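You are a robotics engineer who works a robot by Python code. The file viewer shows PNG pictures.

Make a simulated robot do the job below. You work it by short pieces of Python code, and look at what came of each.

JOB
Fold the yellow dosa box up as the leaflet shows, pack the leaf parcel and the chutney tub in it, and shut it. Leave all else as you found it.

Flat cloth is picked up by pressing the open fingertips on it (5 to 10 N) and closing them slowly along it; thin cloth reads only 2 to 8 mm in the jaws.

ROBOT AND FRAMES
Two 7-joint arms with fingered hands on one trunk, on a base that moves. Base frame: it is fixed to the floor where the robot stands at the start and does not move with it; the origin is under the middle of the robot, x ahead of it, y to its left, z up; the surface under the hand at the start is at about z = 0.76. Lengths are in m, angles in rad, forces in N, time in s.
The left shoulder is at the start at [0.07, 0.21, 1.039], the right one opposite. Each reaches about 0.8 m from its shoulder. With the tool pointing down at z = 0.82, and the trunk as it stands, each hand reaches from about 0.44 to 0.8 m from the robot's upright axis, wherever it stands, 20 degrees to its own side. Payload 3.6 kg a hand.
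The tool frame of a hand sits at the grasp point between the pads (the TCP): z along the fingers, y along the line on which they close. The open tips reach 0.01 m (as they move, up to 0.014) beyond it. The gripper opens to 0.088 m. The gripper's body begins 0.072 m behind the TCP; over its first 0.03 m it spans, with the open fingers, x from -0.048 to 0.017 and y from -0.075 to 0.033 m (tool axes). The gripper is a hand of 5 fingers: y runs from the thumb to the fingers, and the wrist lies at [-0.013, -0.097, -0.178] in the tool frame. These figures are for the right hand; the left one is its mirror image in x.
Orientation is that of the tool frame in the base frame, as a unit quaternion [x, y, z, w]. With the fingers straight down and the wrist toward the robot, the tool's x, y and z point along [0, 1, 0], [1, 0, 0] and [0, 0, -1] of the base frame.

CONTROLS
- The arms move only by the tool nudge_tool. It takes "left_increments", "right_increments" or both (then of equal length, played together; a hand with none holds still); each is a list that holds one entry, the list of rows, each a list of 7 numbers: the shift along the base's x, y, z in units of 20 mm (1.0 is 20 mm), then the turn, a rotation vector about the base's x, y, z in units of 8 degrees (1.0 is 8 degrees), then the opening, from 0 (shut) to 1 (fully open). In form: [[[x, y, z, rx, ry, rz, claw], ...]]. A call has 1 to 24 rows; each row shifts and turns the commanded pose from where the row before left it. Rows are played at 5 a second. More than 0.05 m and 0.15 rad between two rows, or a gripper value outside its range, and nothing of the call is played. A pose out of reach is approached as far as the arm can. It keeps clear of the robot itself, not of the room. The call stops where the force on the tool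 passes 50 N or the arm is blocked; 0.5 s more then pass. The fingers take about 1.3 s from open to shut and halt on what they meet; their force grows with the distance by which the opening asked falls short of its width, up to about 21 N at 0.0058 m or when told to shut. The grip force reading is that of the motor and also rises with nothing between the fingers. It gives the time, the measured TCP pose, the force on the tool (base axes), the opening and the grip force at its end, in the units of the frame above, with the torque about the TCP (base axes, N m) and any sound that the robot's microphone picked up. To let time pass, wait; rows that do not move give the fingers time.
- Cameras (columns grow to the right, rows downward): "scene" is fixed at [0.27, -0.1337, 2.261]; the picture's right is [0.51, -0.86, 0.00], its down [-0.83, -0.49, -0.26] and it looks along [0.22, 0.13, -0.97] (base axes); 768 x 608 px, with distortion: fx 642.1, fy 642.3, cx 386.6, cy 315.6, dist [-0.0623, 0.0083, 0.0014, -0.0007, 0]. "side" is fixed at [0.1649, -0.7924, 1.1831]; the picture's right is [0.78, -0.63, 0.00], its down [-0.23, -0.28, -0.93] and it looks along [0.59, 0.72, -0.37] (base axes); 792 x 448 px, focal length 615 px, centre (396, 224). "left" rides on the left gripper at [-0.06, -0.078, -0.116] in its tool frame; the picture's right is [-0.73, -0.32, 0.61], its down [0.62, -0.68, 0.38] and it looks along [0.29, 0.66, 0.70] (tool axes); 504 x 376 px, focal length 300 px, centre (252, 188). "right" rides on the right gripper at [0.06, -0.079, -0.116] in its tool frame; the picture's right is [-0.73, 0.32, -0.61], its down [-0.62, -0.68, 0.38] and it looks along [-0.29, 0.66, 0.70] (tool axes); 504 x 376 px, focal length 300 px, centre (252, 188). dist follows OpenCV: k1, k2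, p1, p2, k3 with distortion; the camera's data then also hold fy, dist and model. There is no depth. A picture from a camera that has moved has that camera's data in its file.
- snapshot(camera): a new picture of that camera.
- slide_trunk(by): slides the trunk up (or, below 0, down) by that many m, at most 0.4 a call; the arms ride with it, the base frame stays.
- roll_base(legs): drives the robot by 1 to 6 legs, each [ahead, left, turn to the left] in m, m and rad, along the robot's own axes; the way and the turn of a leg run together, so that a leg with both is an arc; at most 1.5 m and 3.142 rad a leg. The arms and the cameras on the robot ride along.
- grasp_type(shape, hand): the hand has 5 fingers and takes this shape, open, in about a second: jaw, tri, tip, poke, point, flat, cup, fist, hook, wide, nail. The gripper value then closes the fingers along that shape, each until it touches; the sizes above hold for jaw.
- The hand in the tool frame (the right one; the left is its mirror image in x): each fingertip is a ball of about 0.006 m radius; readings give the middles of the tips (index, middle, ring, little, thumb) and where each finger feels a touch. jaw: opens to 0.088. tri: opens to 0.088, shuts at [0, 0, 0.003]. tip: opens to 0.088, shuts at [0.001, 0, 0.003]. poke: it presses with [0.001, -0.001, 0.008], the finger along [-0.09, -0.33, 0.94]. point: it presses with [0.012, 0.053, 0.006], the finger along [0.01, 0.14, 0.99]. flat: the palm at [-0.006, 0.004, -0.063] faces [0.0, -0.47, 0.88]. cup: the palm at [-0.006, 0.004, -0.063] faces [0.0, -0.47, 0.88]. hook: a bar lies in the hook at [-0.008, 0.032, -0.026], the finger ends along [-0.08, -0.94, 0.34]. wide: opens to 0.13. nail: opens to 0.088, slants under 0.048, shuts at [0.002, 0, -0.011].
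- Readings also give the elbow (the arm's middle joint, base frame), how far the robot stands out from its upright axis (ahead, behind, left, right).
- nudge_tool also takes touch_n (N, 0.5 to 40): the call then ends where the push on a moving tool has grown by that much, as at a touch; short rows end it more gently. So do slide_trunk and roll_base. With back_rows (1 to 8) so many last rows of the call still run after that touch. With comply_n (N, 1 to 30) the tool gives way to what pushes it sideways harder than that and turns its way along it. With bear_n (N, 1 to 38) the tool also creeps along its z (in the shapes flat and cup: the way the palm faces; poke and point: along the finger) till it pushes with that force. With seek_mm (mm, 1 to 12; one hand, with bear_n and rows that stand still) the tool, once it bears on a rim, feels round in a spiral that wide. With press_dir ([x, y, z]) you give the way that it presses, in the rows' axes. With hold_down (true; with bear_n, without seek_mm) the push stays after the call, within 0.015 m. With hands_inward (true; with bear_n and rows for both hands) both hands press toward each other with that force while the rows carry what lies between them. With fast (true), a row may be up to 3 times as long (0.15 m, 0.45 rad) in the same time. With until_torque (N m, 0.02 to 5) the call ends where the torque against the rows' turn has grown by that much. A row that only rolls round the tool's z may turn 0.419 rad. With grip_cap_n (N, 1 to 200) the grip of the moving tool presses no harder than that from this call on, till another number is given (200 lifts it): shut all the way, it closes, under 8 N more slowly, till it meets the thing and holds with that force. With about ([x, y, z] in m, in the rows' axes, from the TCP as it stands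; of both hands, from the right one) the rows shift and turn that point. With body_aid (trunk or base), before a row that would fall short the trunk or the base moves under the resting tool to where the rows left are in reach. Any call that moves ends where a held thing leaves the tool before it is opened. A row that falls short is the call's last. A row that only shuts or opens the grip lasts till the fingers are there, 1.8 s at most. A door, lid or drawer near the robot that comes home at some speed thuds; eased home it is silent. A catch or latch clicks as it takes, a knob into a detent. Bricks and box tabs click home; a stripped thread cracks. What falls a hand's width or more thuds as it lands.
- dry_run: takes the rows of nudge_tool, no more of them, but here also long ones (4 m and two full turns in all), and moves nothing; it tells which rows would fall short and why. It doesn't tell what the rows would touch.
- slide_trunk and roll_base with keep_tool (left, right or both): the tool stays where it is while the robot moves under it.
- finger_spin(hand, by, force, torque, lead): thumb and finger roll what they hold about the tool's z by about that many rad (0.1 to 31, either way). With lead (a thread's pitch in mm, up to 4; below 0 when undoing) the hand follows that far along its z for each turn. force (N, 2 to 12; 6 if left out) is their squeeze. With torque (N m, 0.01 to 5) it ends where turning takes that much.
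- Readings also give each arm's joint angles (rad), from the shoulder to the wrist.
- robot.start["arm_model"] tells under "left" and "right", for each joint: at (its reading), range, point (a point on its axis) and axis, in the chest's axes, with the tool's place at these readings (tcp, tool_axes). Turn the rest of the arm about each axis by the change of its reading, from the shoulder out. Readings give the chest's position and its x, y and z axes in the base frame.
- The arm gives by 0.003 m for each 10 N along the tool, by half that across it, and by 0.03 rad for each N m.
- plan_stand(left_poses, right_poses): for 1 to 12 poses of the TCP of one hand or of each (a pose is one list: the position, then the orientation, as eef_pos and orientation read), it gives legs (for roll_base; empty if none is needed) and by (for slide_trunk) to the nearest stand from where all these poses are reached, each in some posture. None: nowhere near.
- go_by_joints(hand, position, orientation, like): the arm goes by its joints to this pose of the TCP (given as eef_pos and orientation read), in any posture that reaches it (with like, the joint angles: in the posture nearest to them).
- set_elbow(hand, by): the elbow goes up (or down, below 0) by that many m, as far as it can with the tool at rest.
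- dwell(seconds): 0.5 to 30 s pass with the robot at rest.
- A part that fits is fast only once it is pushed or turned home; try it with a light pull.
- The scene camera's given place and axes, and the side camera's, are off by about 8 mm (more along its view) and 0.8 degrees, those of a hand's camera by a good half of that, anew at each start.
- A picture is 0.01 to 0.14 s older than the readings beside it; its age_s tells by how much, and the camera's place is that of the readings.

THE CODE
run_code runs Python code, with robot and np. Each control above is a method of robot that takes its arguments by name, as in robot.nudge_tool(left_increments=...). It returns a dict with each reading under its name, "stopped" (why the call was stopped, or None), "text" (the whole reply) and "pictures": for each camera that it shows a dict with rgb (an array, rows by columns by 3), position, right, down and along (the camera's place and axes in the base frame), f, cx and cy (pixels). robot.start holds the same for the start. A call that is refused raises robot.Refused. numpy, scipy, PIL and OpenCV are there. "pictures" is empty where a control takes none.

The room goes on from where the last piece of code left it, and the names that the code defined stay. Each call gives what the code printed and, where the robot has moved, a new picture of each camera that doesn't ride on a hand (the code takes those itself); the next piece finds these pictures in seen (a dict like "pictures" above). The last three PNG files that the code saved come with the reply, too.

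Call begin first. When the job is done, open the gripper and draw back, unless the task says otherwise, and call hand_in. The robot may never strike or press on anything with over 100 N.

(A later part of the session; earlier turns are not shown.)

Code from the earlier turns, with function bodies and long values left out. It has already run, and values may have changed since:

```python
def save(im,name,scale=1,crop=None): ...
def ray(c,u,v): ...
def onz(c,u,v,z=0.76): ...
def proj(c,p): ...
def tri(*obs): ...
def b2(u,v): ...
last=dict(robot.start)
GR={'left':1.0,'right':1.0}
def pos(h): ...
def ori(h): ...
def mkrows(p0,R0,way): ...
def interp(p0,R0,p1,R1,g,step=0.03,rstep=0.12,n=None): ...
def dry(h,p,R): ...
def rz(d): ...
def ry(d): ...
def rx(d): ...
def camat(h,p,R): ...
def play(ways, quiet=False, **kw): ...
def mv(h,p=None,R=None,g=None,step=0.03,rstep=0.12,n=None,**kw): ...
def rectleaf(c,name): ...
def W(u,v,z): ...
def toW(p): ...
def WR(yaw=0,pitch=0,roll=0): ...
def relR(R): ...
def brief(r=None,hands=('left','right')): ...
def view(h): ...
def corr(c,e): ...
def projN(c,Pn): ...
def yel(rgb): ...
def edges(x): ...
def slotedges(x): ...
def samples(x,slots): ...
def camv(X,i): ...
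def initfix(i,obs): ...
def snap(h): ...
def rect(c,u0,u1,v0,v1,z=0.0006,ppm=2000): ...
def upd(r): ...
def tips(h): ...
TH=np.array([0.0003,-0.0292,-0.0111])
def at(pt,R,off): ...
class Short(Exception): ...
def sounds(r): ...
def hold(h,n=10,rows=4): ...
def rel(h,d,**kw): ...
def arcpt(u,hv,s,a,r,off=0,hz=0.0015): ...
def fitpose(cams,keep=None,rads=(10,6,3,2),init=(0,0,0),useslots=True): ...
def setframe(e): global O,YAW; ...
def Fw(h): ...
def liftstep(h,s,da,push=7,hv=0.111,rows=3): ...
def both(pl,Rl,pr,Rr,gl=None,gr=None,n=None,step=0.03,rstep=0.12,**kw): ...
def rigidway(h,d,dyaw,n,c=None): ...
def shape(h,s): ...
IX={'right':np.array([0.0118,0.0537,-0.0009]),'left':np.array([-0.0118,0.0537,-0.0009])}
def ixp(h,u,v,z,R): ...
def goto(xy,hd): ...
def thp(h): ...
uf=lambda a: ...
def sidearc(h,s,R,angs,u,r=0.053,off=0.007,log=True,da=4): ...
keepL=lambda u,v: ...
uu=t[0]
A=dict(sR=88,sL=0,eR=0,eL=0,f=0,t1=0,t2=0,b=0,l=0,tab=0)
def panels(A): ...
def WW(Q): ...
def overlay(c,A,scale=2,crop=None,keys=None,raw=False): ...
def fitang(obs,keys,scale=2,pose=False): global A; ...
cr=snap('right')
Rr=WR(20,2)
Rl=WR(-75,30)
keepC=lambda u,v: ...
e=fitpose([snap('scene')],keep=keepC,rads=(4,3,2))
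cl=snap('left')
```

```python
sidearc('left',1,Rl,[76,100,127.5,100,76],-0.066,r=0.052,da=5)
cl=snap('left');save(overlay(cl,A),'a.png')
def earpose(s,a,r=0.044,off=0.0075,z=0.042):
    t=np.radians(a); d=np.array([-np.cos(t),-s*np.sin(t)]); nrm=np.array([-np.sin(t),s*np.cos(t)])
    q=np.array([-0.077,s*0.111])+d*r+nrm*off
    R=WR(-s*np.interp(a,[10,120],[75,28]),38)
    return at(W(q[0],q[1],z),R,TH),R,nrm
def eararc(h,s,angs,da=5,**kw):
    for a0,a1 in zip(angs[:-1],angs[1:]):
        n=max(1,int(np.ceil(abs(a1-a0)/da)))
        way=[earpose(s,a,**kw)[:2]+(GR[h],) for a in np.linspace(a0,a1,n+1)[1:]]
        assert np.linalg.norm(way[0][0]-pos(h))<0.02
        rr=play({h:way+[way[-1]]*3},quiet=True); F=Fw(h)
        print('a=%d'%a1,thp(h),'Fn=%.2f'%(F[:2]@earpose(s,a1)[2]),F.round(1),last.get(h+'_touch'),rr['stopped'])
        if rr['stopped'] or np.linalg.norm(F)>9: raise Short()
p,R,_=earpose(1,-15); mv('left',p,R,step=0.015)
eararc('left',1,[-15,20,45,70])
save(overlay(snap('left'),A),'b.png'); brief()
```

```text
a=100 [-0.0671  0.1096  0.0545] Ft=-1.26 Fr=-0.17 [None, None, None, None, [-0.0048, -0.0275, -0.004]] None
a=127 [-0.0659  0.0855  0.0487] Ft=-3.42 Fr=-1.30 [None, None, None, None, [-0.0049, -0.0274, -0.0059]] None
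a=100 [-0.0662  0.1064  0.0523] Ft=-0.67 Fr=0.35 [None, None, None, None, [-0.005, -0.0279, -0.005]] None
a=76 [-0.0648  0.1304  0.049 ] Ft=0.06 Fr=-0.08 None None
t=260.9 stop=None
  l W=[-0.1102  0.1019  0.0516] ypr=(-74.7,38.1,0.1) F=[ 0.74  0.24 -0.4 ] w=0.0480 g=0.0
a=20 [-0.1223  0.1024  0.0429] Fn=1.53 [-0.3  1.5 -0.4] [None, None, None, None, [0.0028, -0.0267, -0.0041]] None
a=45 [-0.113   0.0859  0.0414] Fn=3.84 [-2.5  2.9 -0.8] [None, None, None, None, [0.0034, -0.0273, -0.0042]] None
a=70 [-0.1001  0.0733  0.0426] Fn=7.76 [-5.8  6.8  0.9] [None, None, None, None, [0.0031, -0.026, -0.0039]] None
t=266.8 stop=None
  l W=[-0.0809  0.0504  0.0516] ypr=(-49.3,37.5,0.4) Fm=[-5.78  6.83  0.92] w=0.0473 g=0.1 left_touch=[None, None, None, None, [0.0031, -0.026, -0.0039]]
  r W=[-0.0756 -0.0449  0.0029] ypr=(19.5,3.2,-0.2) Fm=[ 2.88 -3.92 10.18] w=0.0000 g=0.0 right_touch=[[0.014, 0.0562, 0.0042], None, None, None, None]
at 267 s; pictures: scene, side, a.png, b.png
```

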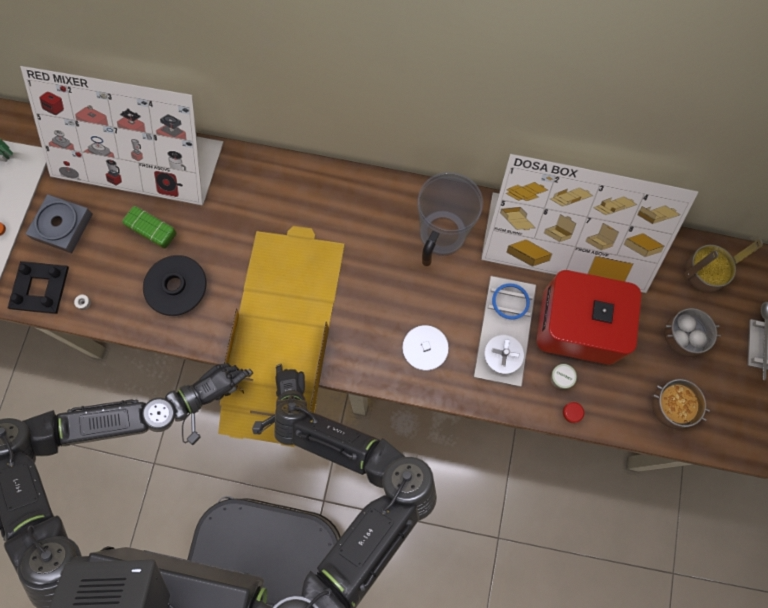

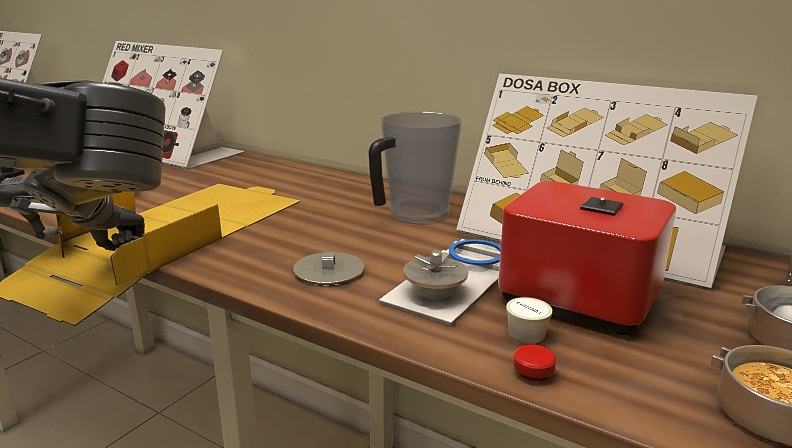

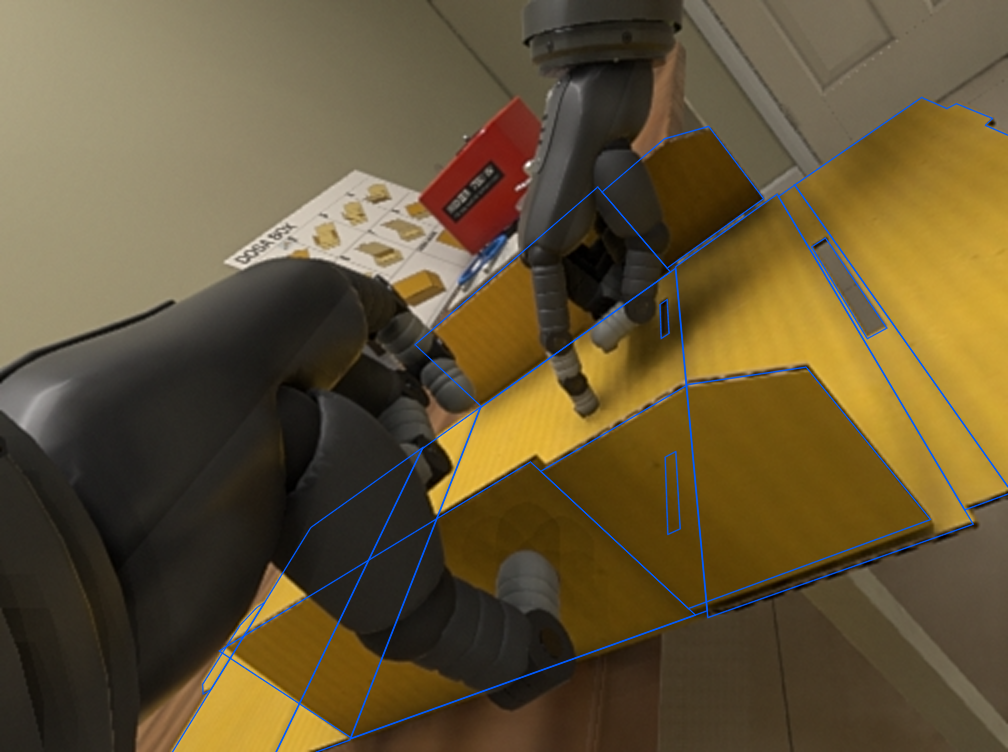

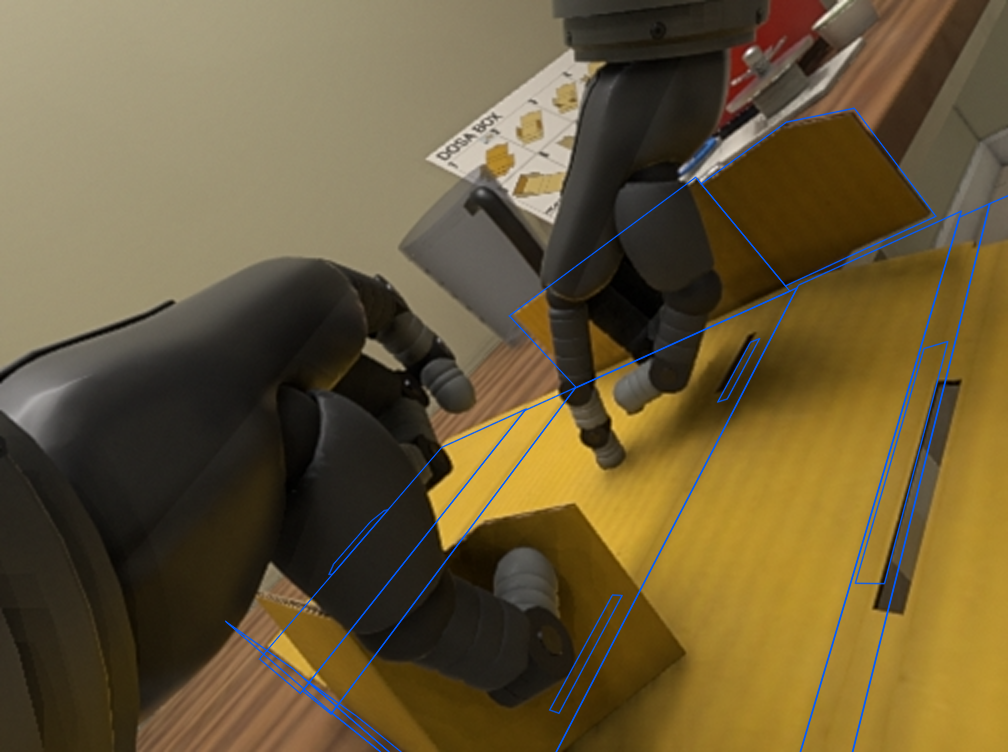

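```python
def eararc(h,s,angs,da=5,lim=5,**kw):
    for a0,a1 in zip(angs[:-1],angs[1:]):
        n=max(1,int(np.ceil(abs(a1-a0)/da)))
        way=[earpose(s,a,**kw)[:2]+(GR[h],) for a in np.linspace(a0,a1,n+1)[1:]]
        assert np.linalg.norm(way[0][0]-pos(h))<0.02
        rr=play({h:way+[way[-1]]*3},quiet=True); F=Fw(h)
        print('a=%d'%a1,thp(h),'Fn=%.2f'%(F[:2]@earpose(s,a1)[2]),F.round(1),last.get(h+'_touch'),rr['stopped'])
        if rr['stopped'] or (a1>a0 and np.linalg.norm(F)>lim): raise Short()
eararc('left',1,[70,50,30,10,-10])
e=fitpose([snap('scene')],keep=lambda u,v:u>0.085,rads=(4,3,2)); setframe(e)
cl=snap('left');save(overlay(cl,A),'a.png')
save(overlay(snap('right'),A),'b.png'); brief()
```

```text
a=50 [-0.1101  0.0796  0.0409] Fn=0.33 [-0.4  0.1  0.4] [None, None, None, None, [0.0018, -0.0262, -0.0042]] None
a=30 [-0.117   0.0951  0.0425] Fn=0.28 [-0.5  0.   0. ] None None
a=10 [-0.1223  0.1123  0.0431] Fn=0.03 [ 0.  0. -0.] None None
a=-10 [-0.1196  0.1255  0.0414] Fn=0.12 [ 0.1  0.1 -0. ] None None
fit [ 0.0039 -0.0031] -0.6330035137068393 [34] med 0.06
frame [0.4516 0.2454 0.76  ] 21.32771409768246
t=272.9 stop=None
  l W=[-0.1172  0.0985  0.0507] ypr=(-74.3,38.1,0.1) Fm=[ 0.14  0.09 -0.03] w=0.0476 g=0.0
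  r W=[-0.0792 -0.0417  0.0043] ypr=(20.3,3.2,-0.2) Fm=[ 2.9  -1.69 11.21] w=0.0000 g=0.0 right_touch=[[0.0146, 0.0546, 0.004], None, None, None, None]
at 273 s; pictures: scene, side, a.png, b.png
```

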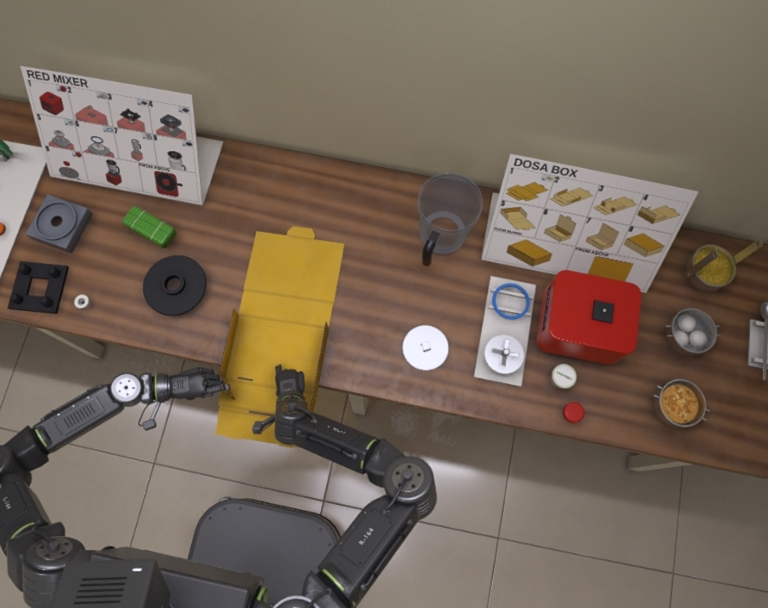

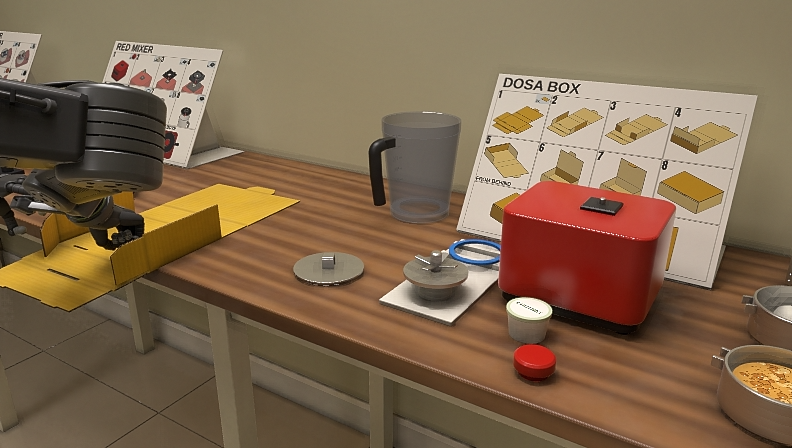

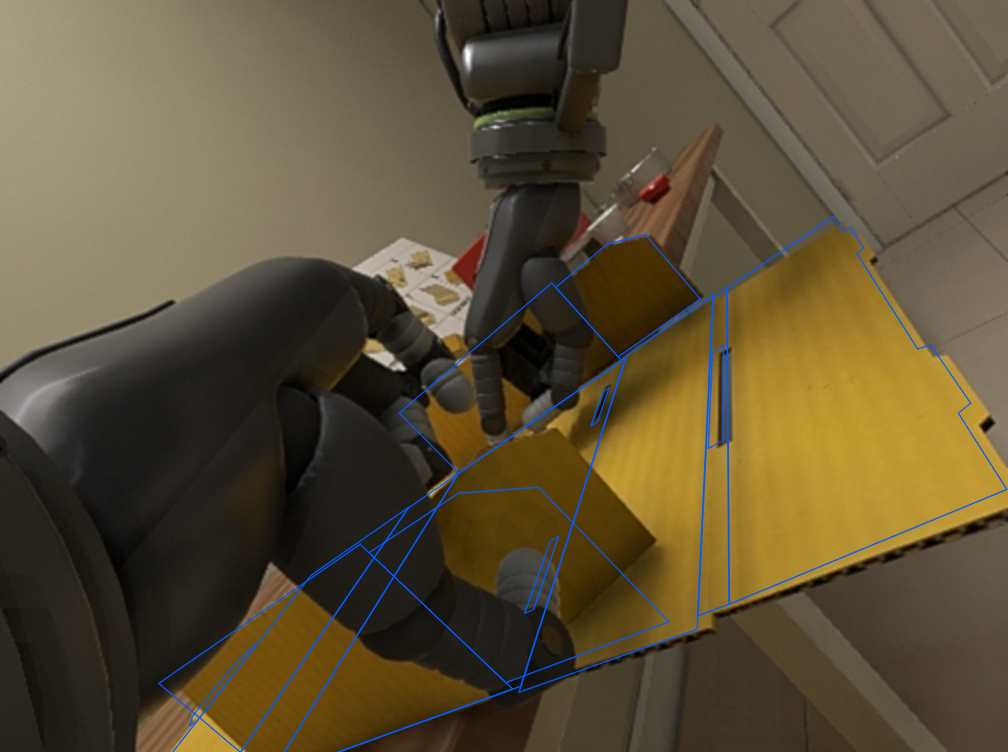

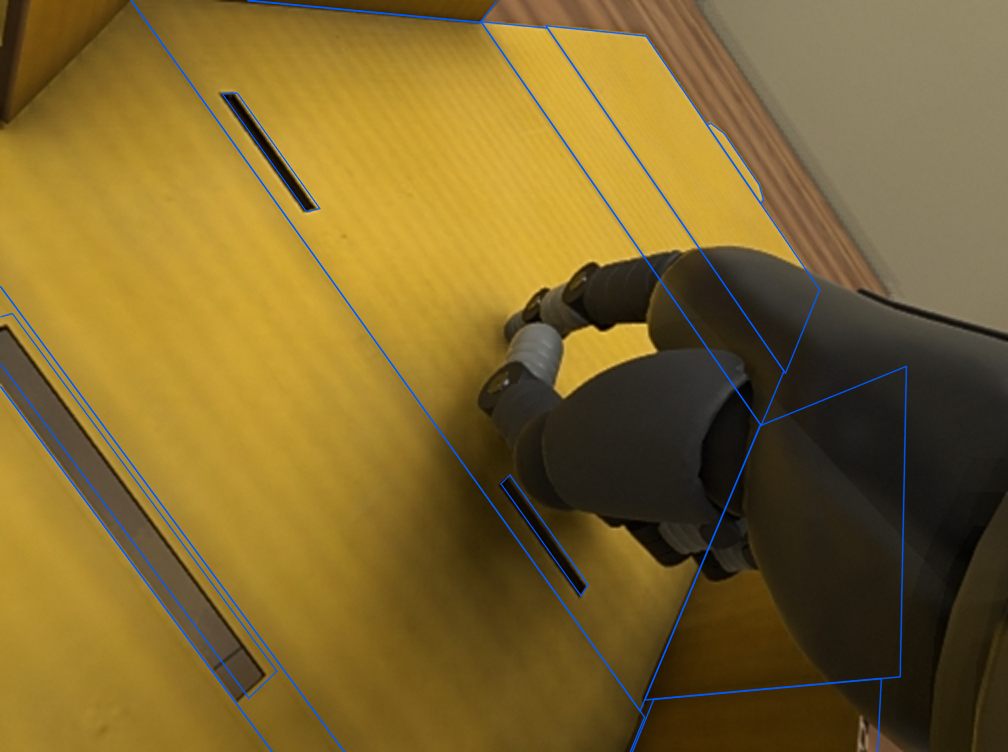

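```python
rel('left',(-0.005,0.02,0.05))
mv('left',W(-0.12,0.20,0.12),WR(-60,15))
shape('left','point')
rel('right',(0,0,0.03))
Rr=WR(45,2)
mv('right',ixp('right',0.045,0.0,0.04,Rr),Rr)
mv('right',ixp('right',0.045,0.0,0.014,Rr),Rr,step=0.02)
mv('right',ixp('right',0.045,0.0,0.0,Rr),Rr,step=0.002,touch_n=3)
hold('right',11,6); print(tips('right'))
e=fitpose([snap('scene')],keep=lambda u,v:u>0.085,rads=(4,3,2)); setframe(e)
A['eL']=35
cl=snap('left');save(overlay(cl,A),'a.png')
cr=snap('right');save(overlay(cr,A),'b.png')
```

```text
t=273.8 stop=None
  l W=[-0.124   0.1181  0.0991] ypr=(-74.2,38.0,0.1) F=[ 0.11 -0.26 -0.6 ] w=0.0476 g=0.2
t=275.2 stop=None
  l W=[-0.1181  0.1998  0.1204] ypr=(-60.0,15.2,-0.4) F=[-0.3  -0.21  0.  ] w=0.0476 g=0.0
left point [[-0.0118, 0.0561, -0.0024], [0.0077, -0.0064, -0.0444], [0.0209, -0.0085, -0.0486], [0.0311, -0.0093, -0.0517], [-0.015, 0.0283, -0.0228]]
t=277.8 stop=None
  r W=[-0.0803 -0.0424  0.0286] ypr=(20.4,1.8,-0.4) F=[ 0.46  0.36 -0.3 ] w=0.0805 g=0.1
t=279.2 stop=None
  r W=[ 0.0159 -0.0462  0.0371] ypr=(45.0,1.9,0.3) F=[0.61 0.19 0.3 ] w=0.0001 g=0.0
t=280.1 stop=None
  r W=[ 0.0165 -0.046   0.0129] ypr=(44.9,2.2,-0.1) F=[ 0.38  0.71 -0.3 ] w=0.0001 g=0.1
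t=281.9 stop=stopped in row 6 (right hand): the force on the tool changed by as much as was asked; the commanded pose now lies on the row's line, as far along as the tool got
  r W=[ 0.0151 -0.0454  0.0062] ypr=(45.0,2.5,-0.2) F=[0.76 0.02 1.7 ] w=0.0001 g=0.0 right_touch=[[0.0125, 0.0535, 0.0038], None, None, None, None]
t=283.3 stop=None
  r W=[ 0.0151 -0.047   0.003 ] ypr=(45.1,3.2,-0.0) Fm=[-1.3  -1.18  7.56] w=0.0001 g=0.0 right_touch=[[0.0131, 0.0555, 0.0019], None, None, None, None]
[[ 0.0447 -0.0002  0.0056]
 [ 0.0144 -0.0587  0.0506]
 [ 0.0223 -0.0699  0.0555]
 [ 0.0301 -0.0764  0.0578]
 [ 0.0218 -0.0187  0.0279]]
fit [-0.0072 -0.0017] -0.0628841465579632 [34] med 0.07
frame [0.4455 0.2412 0.76  ] 21.264829951124497
at 283 s; pictures: scene, side, a.png, b.png
```

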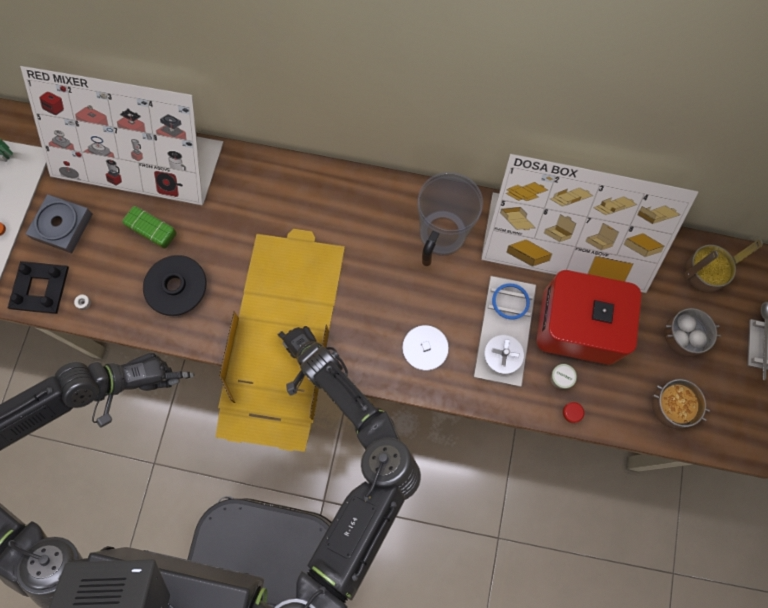

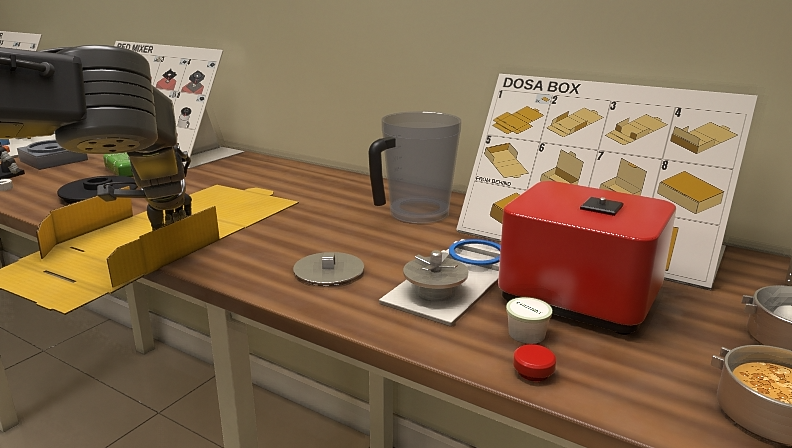

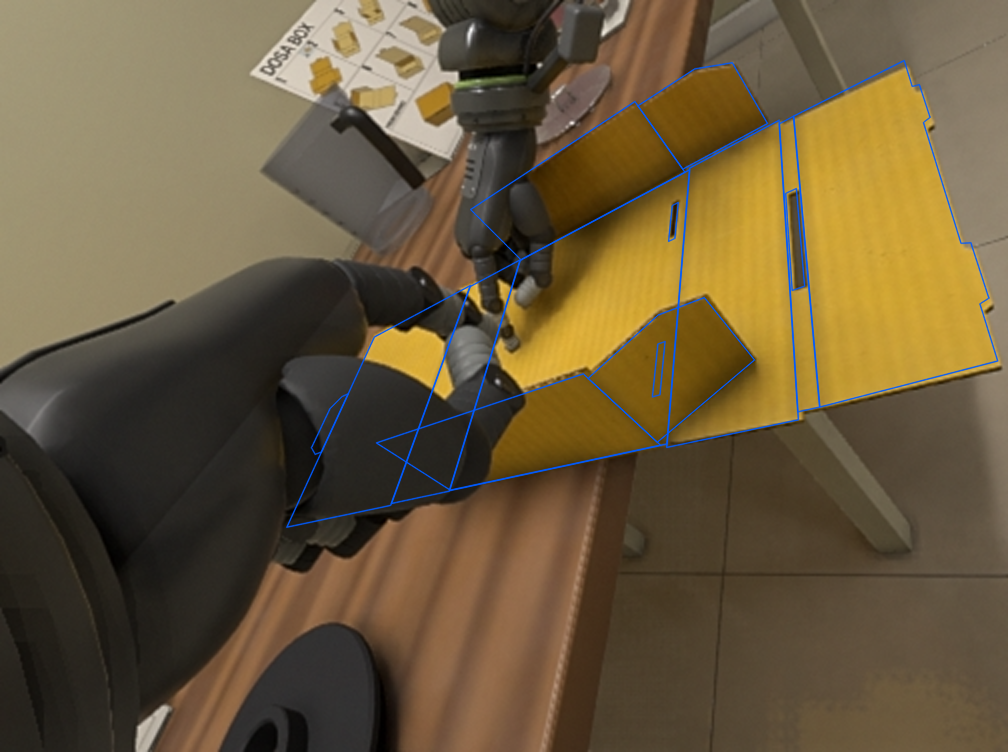

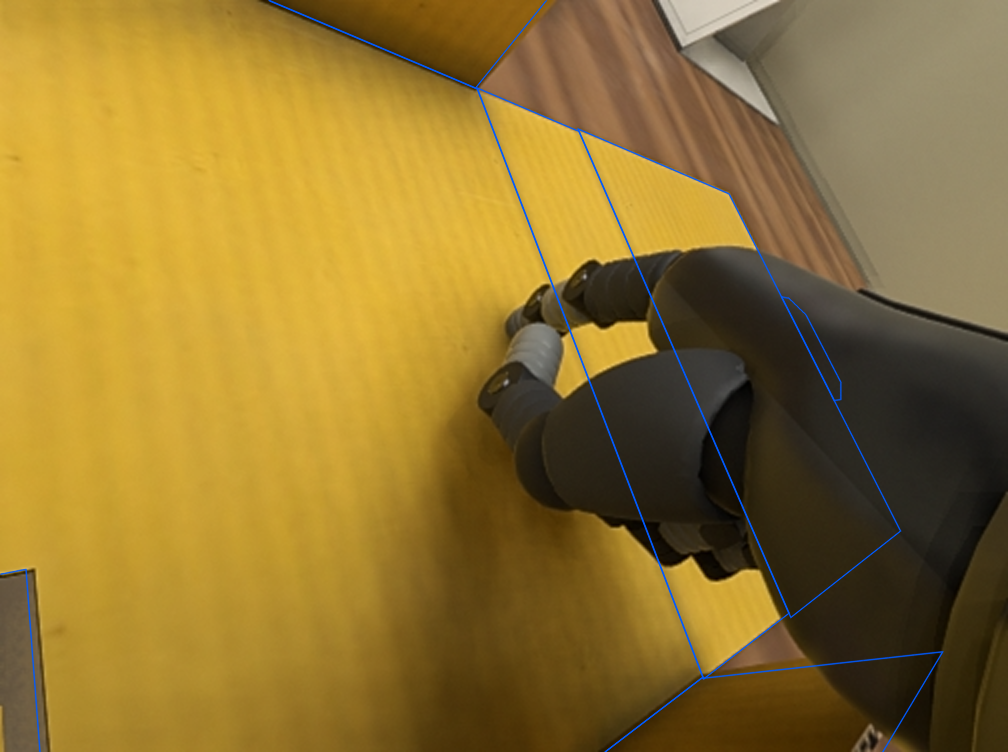

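```python
def ixw(h): return toW(pos(h)+ori(h).apply(IX[h]))
def earpose(s,a,r=0.044,off=0.008,z=0.014):
    t=np.radians(a); d=np.array([-np.cos(t),-s*np.sin(t)]); nrm=np.array([-np.sin(t),s*np.cos(t)])
    q=np.array([-0.077,s*0.111])+d*r+nrm*off
    R=WR(s*np.interp(a,[0,30,130],[-75,-62,15]),12)
    return at(W(q[0],q[1],z),R,IX['left' if s>0 else 'right']),R,nrm
def eararc(h,s,angs,da=5,lim=4.5,**kw):
    for a0,a1 in zip(angs[:-1],angs[1:]):
        n=max(1,int(np.ceil(abs(a1-a0)/da)))
        way=[earpose(s,a,**kw)[:2]+(GR[h],) for a in np.linspace(a0,a1,n+1)[1:]]
        assert np.linalg.norm(way[0][0]-pos(h))<0.02
        rr=play({h:way+[way[-1]]*3},quiet=True); F=Fw(h)
        print('a=%d'%a1,ixw(h),'Fn=%.2f'%(F[:2]@earpose(s,a1)[2]),F.round(1),last.get(h+'_touch'),rr['stopped'])
        if rr['stopped'] or (a1>a0 and np.linalg.norm(F)>lim): raise Short()
p,R,_=earpose(1,12); mv('left',p+[0,0,0.07],R); mv('left',p,R,step=0.015)
eararc('left',1,[12,40,55,70,85,100])
A['eL']=100
save(overlay(snap('left'),A),'b.png'); brief()
```

```text
t=284.5 stop=None
  l W=[-0.1274  0.1632  0.0733] ypr=(-69.6,12.0,-0.1) F=[-0.35 -0.62 -1.2 ] w=0.0807 g=0.1
t=286.4 stop=None
  l W=[-0.1289  0.163   0.0005] ypr=(-70.3,12.2,0.1) F=[ 0.32 -0.55  0.3 ] w=0.0807 g=0.1
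a=40 [-0.1168  0.0877  0.0139] Fn=0.21 [0.1 0.4 0.2] None None
a=55 [-0.1074  0.0808  0.0141] Fn=0.61 [-0.3  0.6  0. ] [[-0.0077, 0.0567, 0.0036], None, None, None, None] None
a=70 [-0.0984  0.0719  0.0127] Fn=0.73 [-0.6  0.5  0. ] [[-0.0089, 0.0584, 0.004], None, None, None, None] None
a=85 [-0.0914  0.0675  0.0156] Fn=0.74 [-0.7  0.2  0. ] [[-0.0094, 0.0603, 0.0044], None, None, None, None] None
a=100 [-0.0774  0.0667  0.014 ] Fn=0.38 [-0.5  0.4  0.2] [[-0.0089, 0.0568, 0.0056], None, None, None, None] None
t=295.0 stop=None
  l W=[-0.1276  0.0856  0.0019] ypr=(-8.1,12.0,-0.3) Fm=[-0.46  0.42  0.18] w=0.0806 g=0.0 left_touch=[[-0.0089, 0.0568, 0.0056], None, None, None, None]
  r W=[ 0.0221 -0.0435  0.0035] ypr=(45.3,3.4,0.1) Fm=[-0.2   0.66 11.47] w=0.0807 g=0.0 right_touch=[[0.0132, 0.0565, 0.0046], None, None, None, None]
at 295 s; pictures: scene, side, b.png
```

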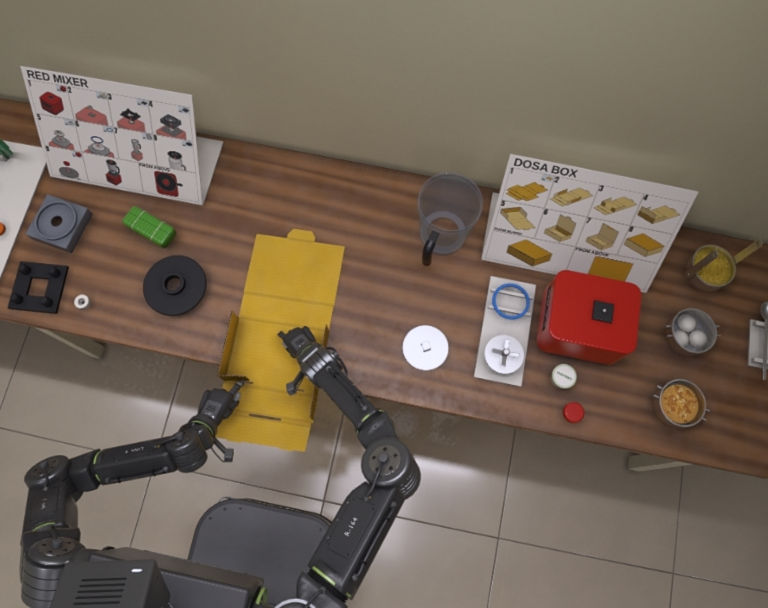

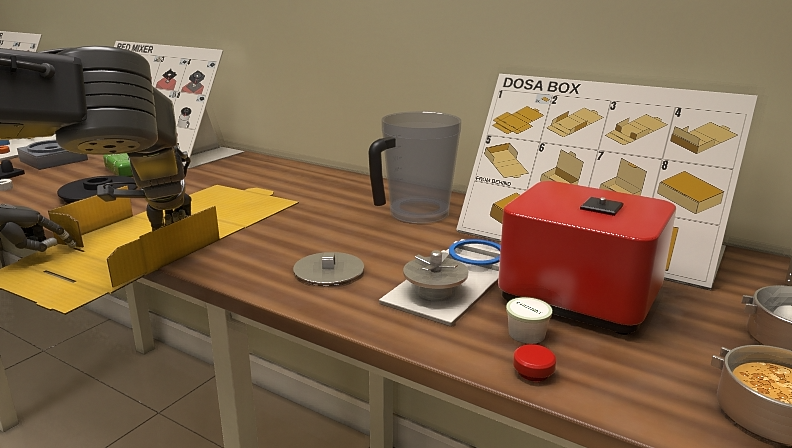

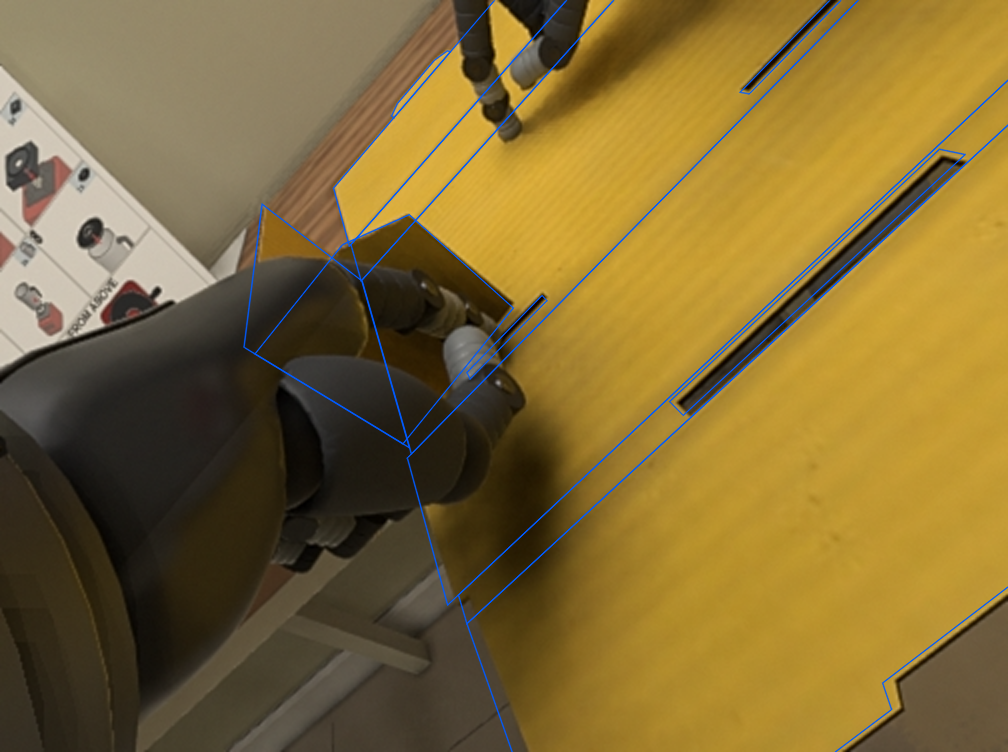

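```python
eararc('left',1,[100,118,70])
A['eL']=88
cl=snap('left');save(overlay(cl,A),'b.png'); save(overlay(snap('scene'),A,5,(190,290,360,460)),'a.png')
```

```text
a=118 [-0.0622  0.0673  0.0131] Fn=0.61 [-0.5 -0.4  0.2] [[-0.0091, 0.0583, 0.0041], None, None, None, None] None
a=70 [-0.099   0.0718  0.0156] Fn=0.20 [-0.2  0.  -0. ] None None
at 300 s; pictures: scene, side, b.png, a.png
```

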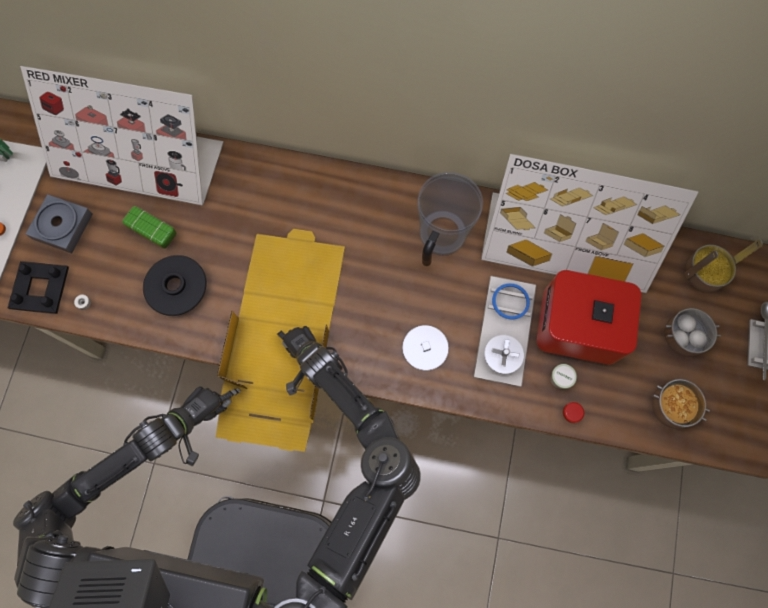

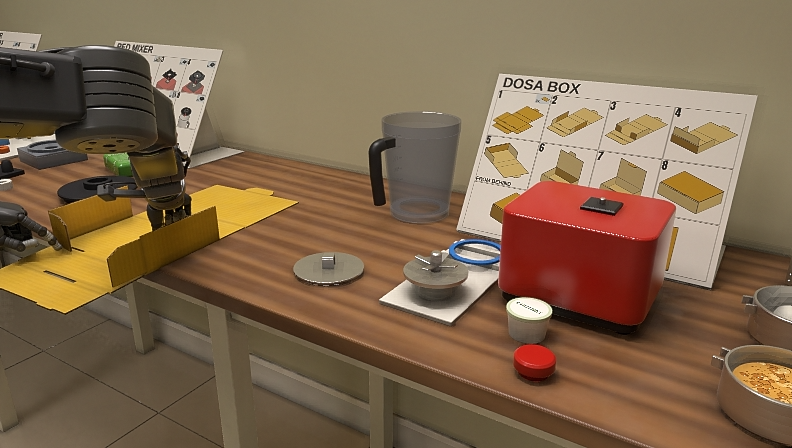

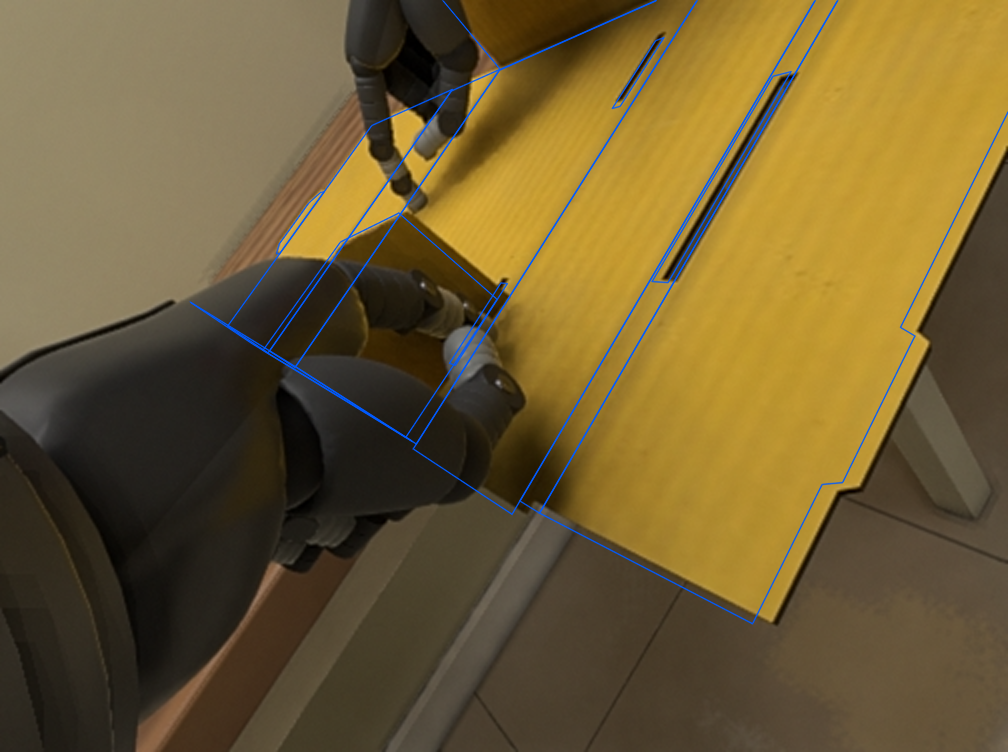

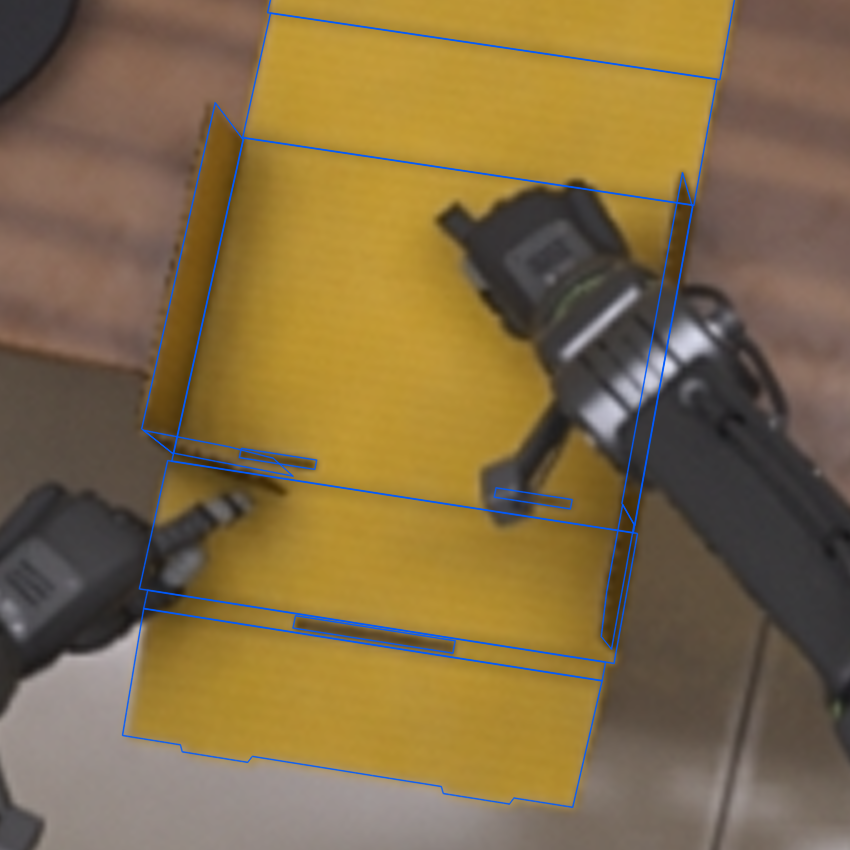

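```python
eararc('left',1,[70,100,124.5,70])
save(overlay(snap('scene'),A,5,(190,290,360,460)),'a.png')
print(last['left_joint angles'],last['left_elbow'])
rel('left',(-0.015,0.01,0.03)); mv('left',W(-0.12,0.17,0.12),WR(-45,5))
print(last['left_joint angles'],last['left_elbow'])
rel('right',(0,0,0.012),n=3); rel('right',(0,0,0.09))
mv('right',W(-0.12,-0.19,0.12),WR(65,10))
e=fitpose([snap('scene')],keep=lambda u,v:u>0.085,rads=(5,3,2)); setframe(e)
save(overlay(snap('right'),A),'b.png')
```

```text
a=100 [-0.0765  0.0673  0.0135] Fn=0.29 [-0.3  0.2  0.1] [[-0.0077, 0.057, 0.0055], None, None, None, None] None
a=124 [-0.0593  0.0689  0.0138] Fn=0.34 [-0.4 -0.1  0.1] [[-0.0082, 0.0581, 0.0037], None, None, None, None] None
a=70 [-0.0993  0.0719  0.0149] Fn=-0.09 [ 0.1 -0.1  0.1] None None
[0.037, 0.572, -0.527, 2.18, 0.304, -1.025, 0.29] [-0.1187, 0.4342, 0.8581]
t=308.0 stop=None
  l W=[-0.1534  0.1199  0.0331] ypr=(-31.1,12.2,0.1) F=[ 0.22  0.02 -0.1 ] w=0.0807 g=0.0
t=309.4 stop=None
  l W=[-0.1208  0.1703  0.1183] ypr=(-45.1,4.9,-0.2) F=[-0.4  -0.49 -0.2 ] w=0.0807 g=0.2
[0.452, 0.932, -0.513, 2.227, 1.021, -1.201, 0.141] [-0.0724, 0.5362, 0.9587]
t=310.6 stop=None
  r W=[ 0.022  -0.045   0.0086] ypr=(45.2,2.4,-0.1) F=[-0.03 -0.63 -1.  ] w=0.0807 g=0.1
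t=314.0 stop=None
  r W=[ 0.0219 -0.0429  0.099 ] ypr=(45.2,2.4,-0.2) F=[-0.5   0.09  0.3 ] w=0.0003 g=0.1
t=316.0 stop=None
  r W=[-0.1207 -0.1897  0.1193] ypr=(64.8,10.0,0.1) F=[-0.22 -0.02  0.4 ] w=0.0003 g=0.1
fit [-0.0046 -0.0058] -0.0613234173339661 [35] med 0.05
frame [0.4434 0.2341 0.76  ] 21.20350653379053
at 316 s; pictures: scene, side, a.png, b.png
```

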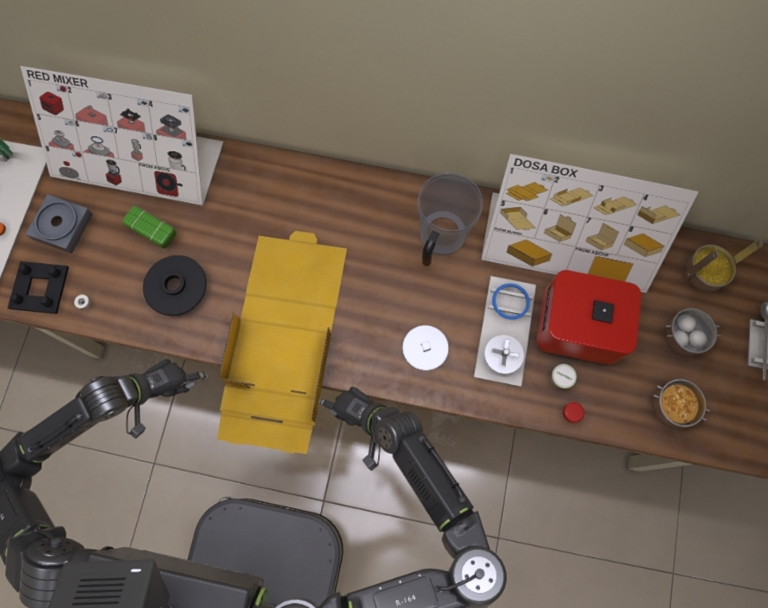

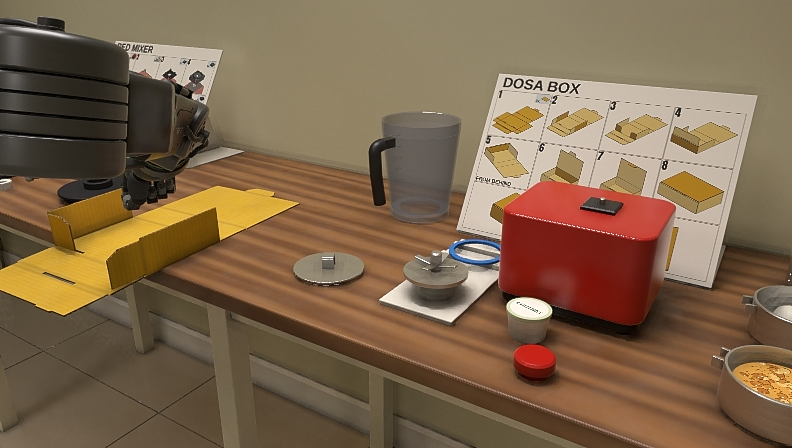

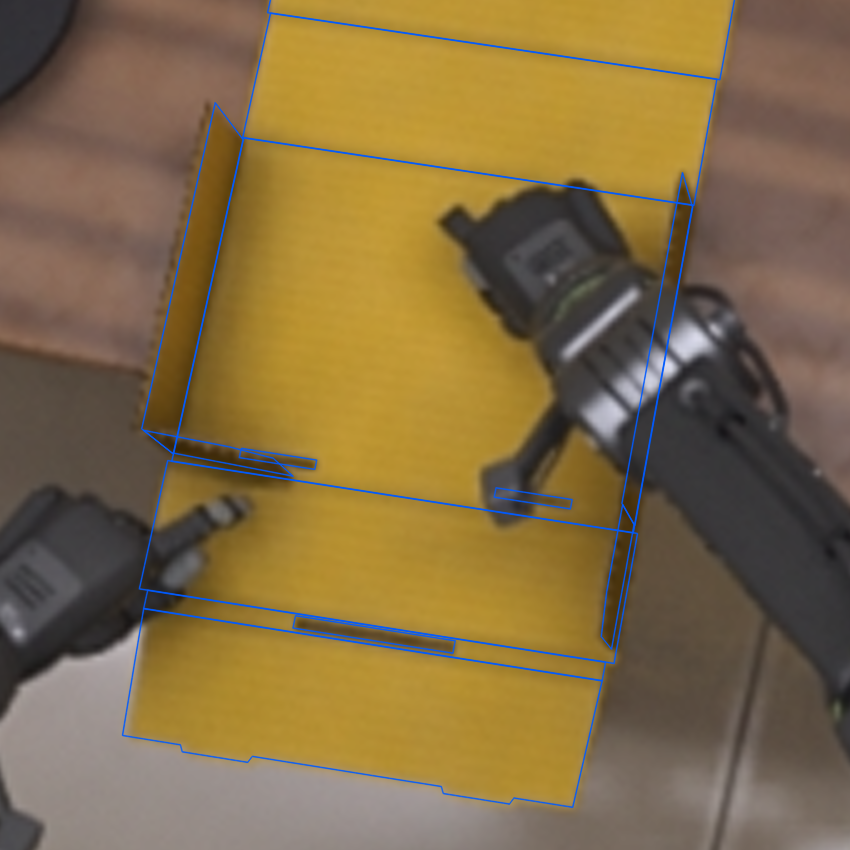

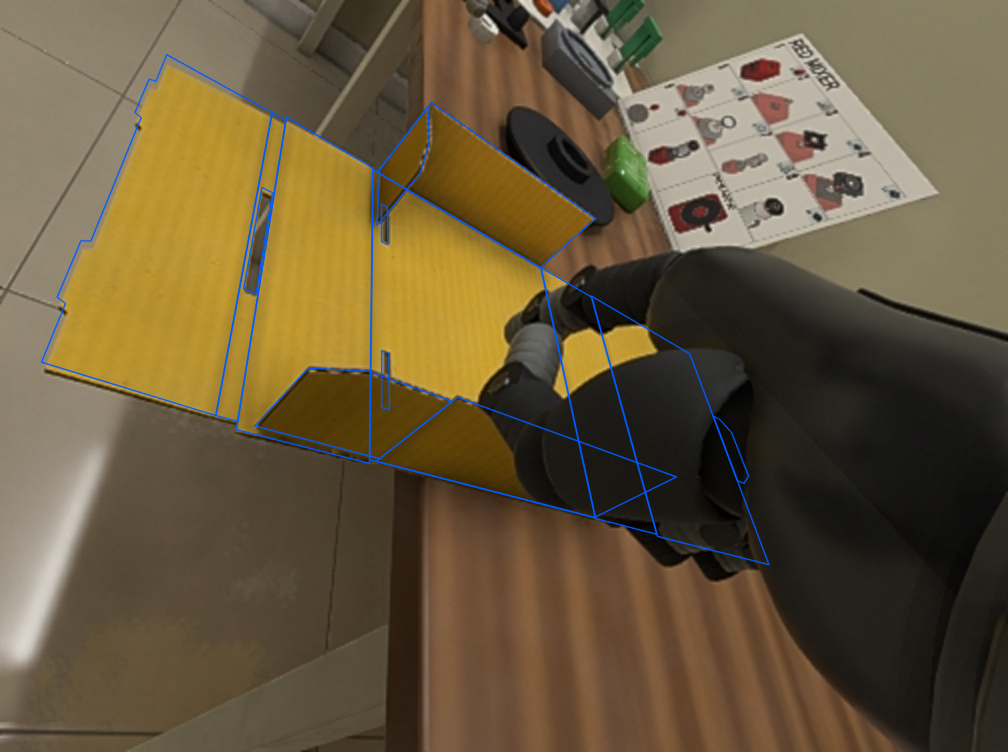

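```python
def reposture(h,p,R,like=[1.8,0.8,-1.65,1.8,1.5,-1.0,0.3]):
    r=upd(robot.go_by_joints(hand=h,position=[float(x) for x in p],orientation=[float(x) for x in R.as_quat()],like=like)); print(r[h+'_joint angles'],r['stopped']); return r
mv('left',W(-0.08,0.17,0.17),WR(-45,0))
reposture('left',W(-0.06,0.15,0.17),WR(-45,0))
def holdat(h,u,v,yaw,n=7,pitch=-3,zs=0.10):
    R=WR(yaw,pitch)
    mv(h,ixp(h,u,v,zs,R),R,quiet=True)
    mv(h,ixp(h,u,v,0.014,R),R,step=0.02,quiet=True)
    mv(h,ixp(h,u,v,0.0,R),R,step=0.002,touch_n=3,quiet=True)
    hold(h,n,6); print(tips(h)[0])
holdat('left',0.045,0.0,-45)
e=fitpose([snap('scene')],keep=lambda u,v:u>0.085,rads=(4,3,2)); setframe(e)
p,R,_=earpose(-1,-18); mv('right',p+[0,0,0.07],R); mv('right',p,R,step=0.015)
eararc('right',-1,[-18,15,30,45,60,80,100,123,70])
A['eR']=88
save(overlay(snap('scene'),A,5,(190,290,360,460)),'a.png'); save(overlay(snap('right'),A),'b.png')
```

```text
t=317.2 stop=None
  l W=[-0.0802  0.1723  0.1718] ypr=(-45.1,0.2,0.1) F=[ 0.76  0.03 -0.4 ] w=0.0807 g=0.1
[1.578, 0.983, -1.632, 1.998, 1.335, -0.904, 0.354] None
t=325.6 stop=None
  l W=[0.0144 0.0461 0.0096] ypr=(-45.0,-2.2,-0.1) Fm=[-0.65  0.9   5.04] w=0.0001 g=0.1 left_touch=[[-0.0133, 0.0568, 0.0031], None, None, None, None]
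[ 0.0439 -0.0006  0.0071]
fit [ 0.0001 -0.0002] 0.00799743040661867 [35] med 0.04
frame [0.4436 0.2339 0.76  ] 21.21150396419715
t=326.7 stop=None
  r W=[-0.1197 -0.1877  0.0724] ypr=(75.1,12.1,0.1) F=[-0.9   0.46 -0.5 ] w=0.0003 g=0.0
t=329.3 stop=None
  r W=[-0.1175 -0.183   0.001 ] ypr=(75.1,12.1,0.1) F=[-0.22 -0.02 -0.1 ] w=0.0003 g=0.0
a=15 [-0.1212 -0.1082  0.0169] Fn=0.41 [ 0.2 -0.5  0. ] [[0.0153, 0.057, 0.0042], None, None, None, None] None
a=30 [-0.1184 -0.0968  0.0118] Fn=1.46 [-0.6 -1.3 -0.2] [[0.0082, 0.0565, 0.0053], None, None, None, None] None
a=45 [-0.1145 -0.084   0.0144] Fn=0.98 [-0.8 -0.6  0.3] [[0.009, 0.059, 0.0036], None, None, None, None] None
a=60 [-0.1045 -0.0773  0.0138] Fn=1.24 [-1.1 -0.5  0.2] [[0.0078, 0.0576, 0.0038], None, None, None, None] None
a=80 [-0.0945 -0.0667  0.0151] Fn=1.02 [-0.9 -0.5 -0.4] [[0.0092, 0.0582, 0.0041], None, None, None, None] None
a=100 [-0.0756 -0.0695  0.0141] Fn=0.72 [-0.8 -0.3 -0.4] [[0.0086, 0.0597, 0.0036], None, None, None, None] None
a=123 [-0.0593 -0.068   0.0117] Fn=0.44 [-0.2  0.5  0.2] [[0.009, 0.0581, 0.0039], None, None, None, None] None
a=70 [-0.0992 -0.073   0.0166] Fn=0.26 [-0.2 -0.2  0.1] None None
at 346 s; pictures: scene, side, a.png, b.png
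```

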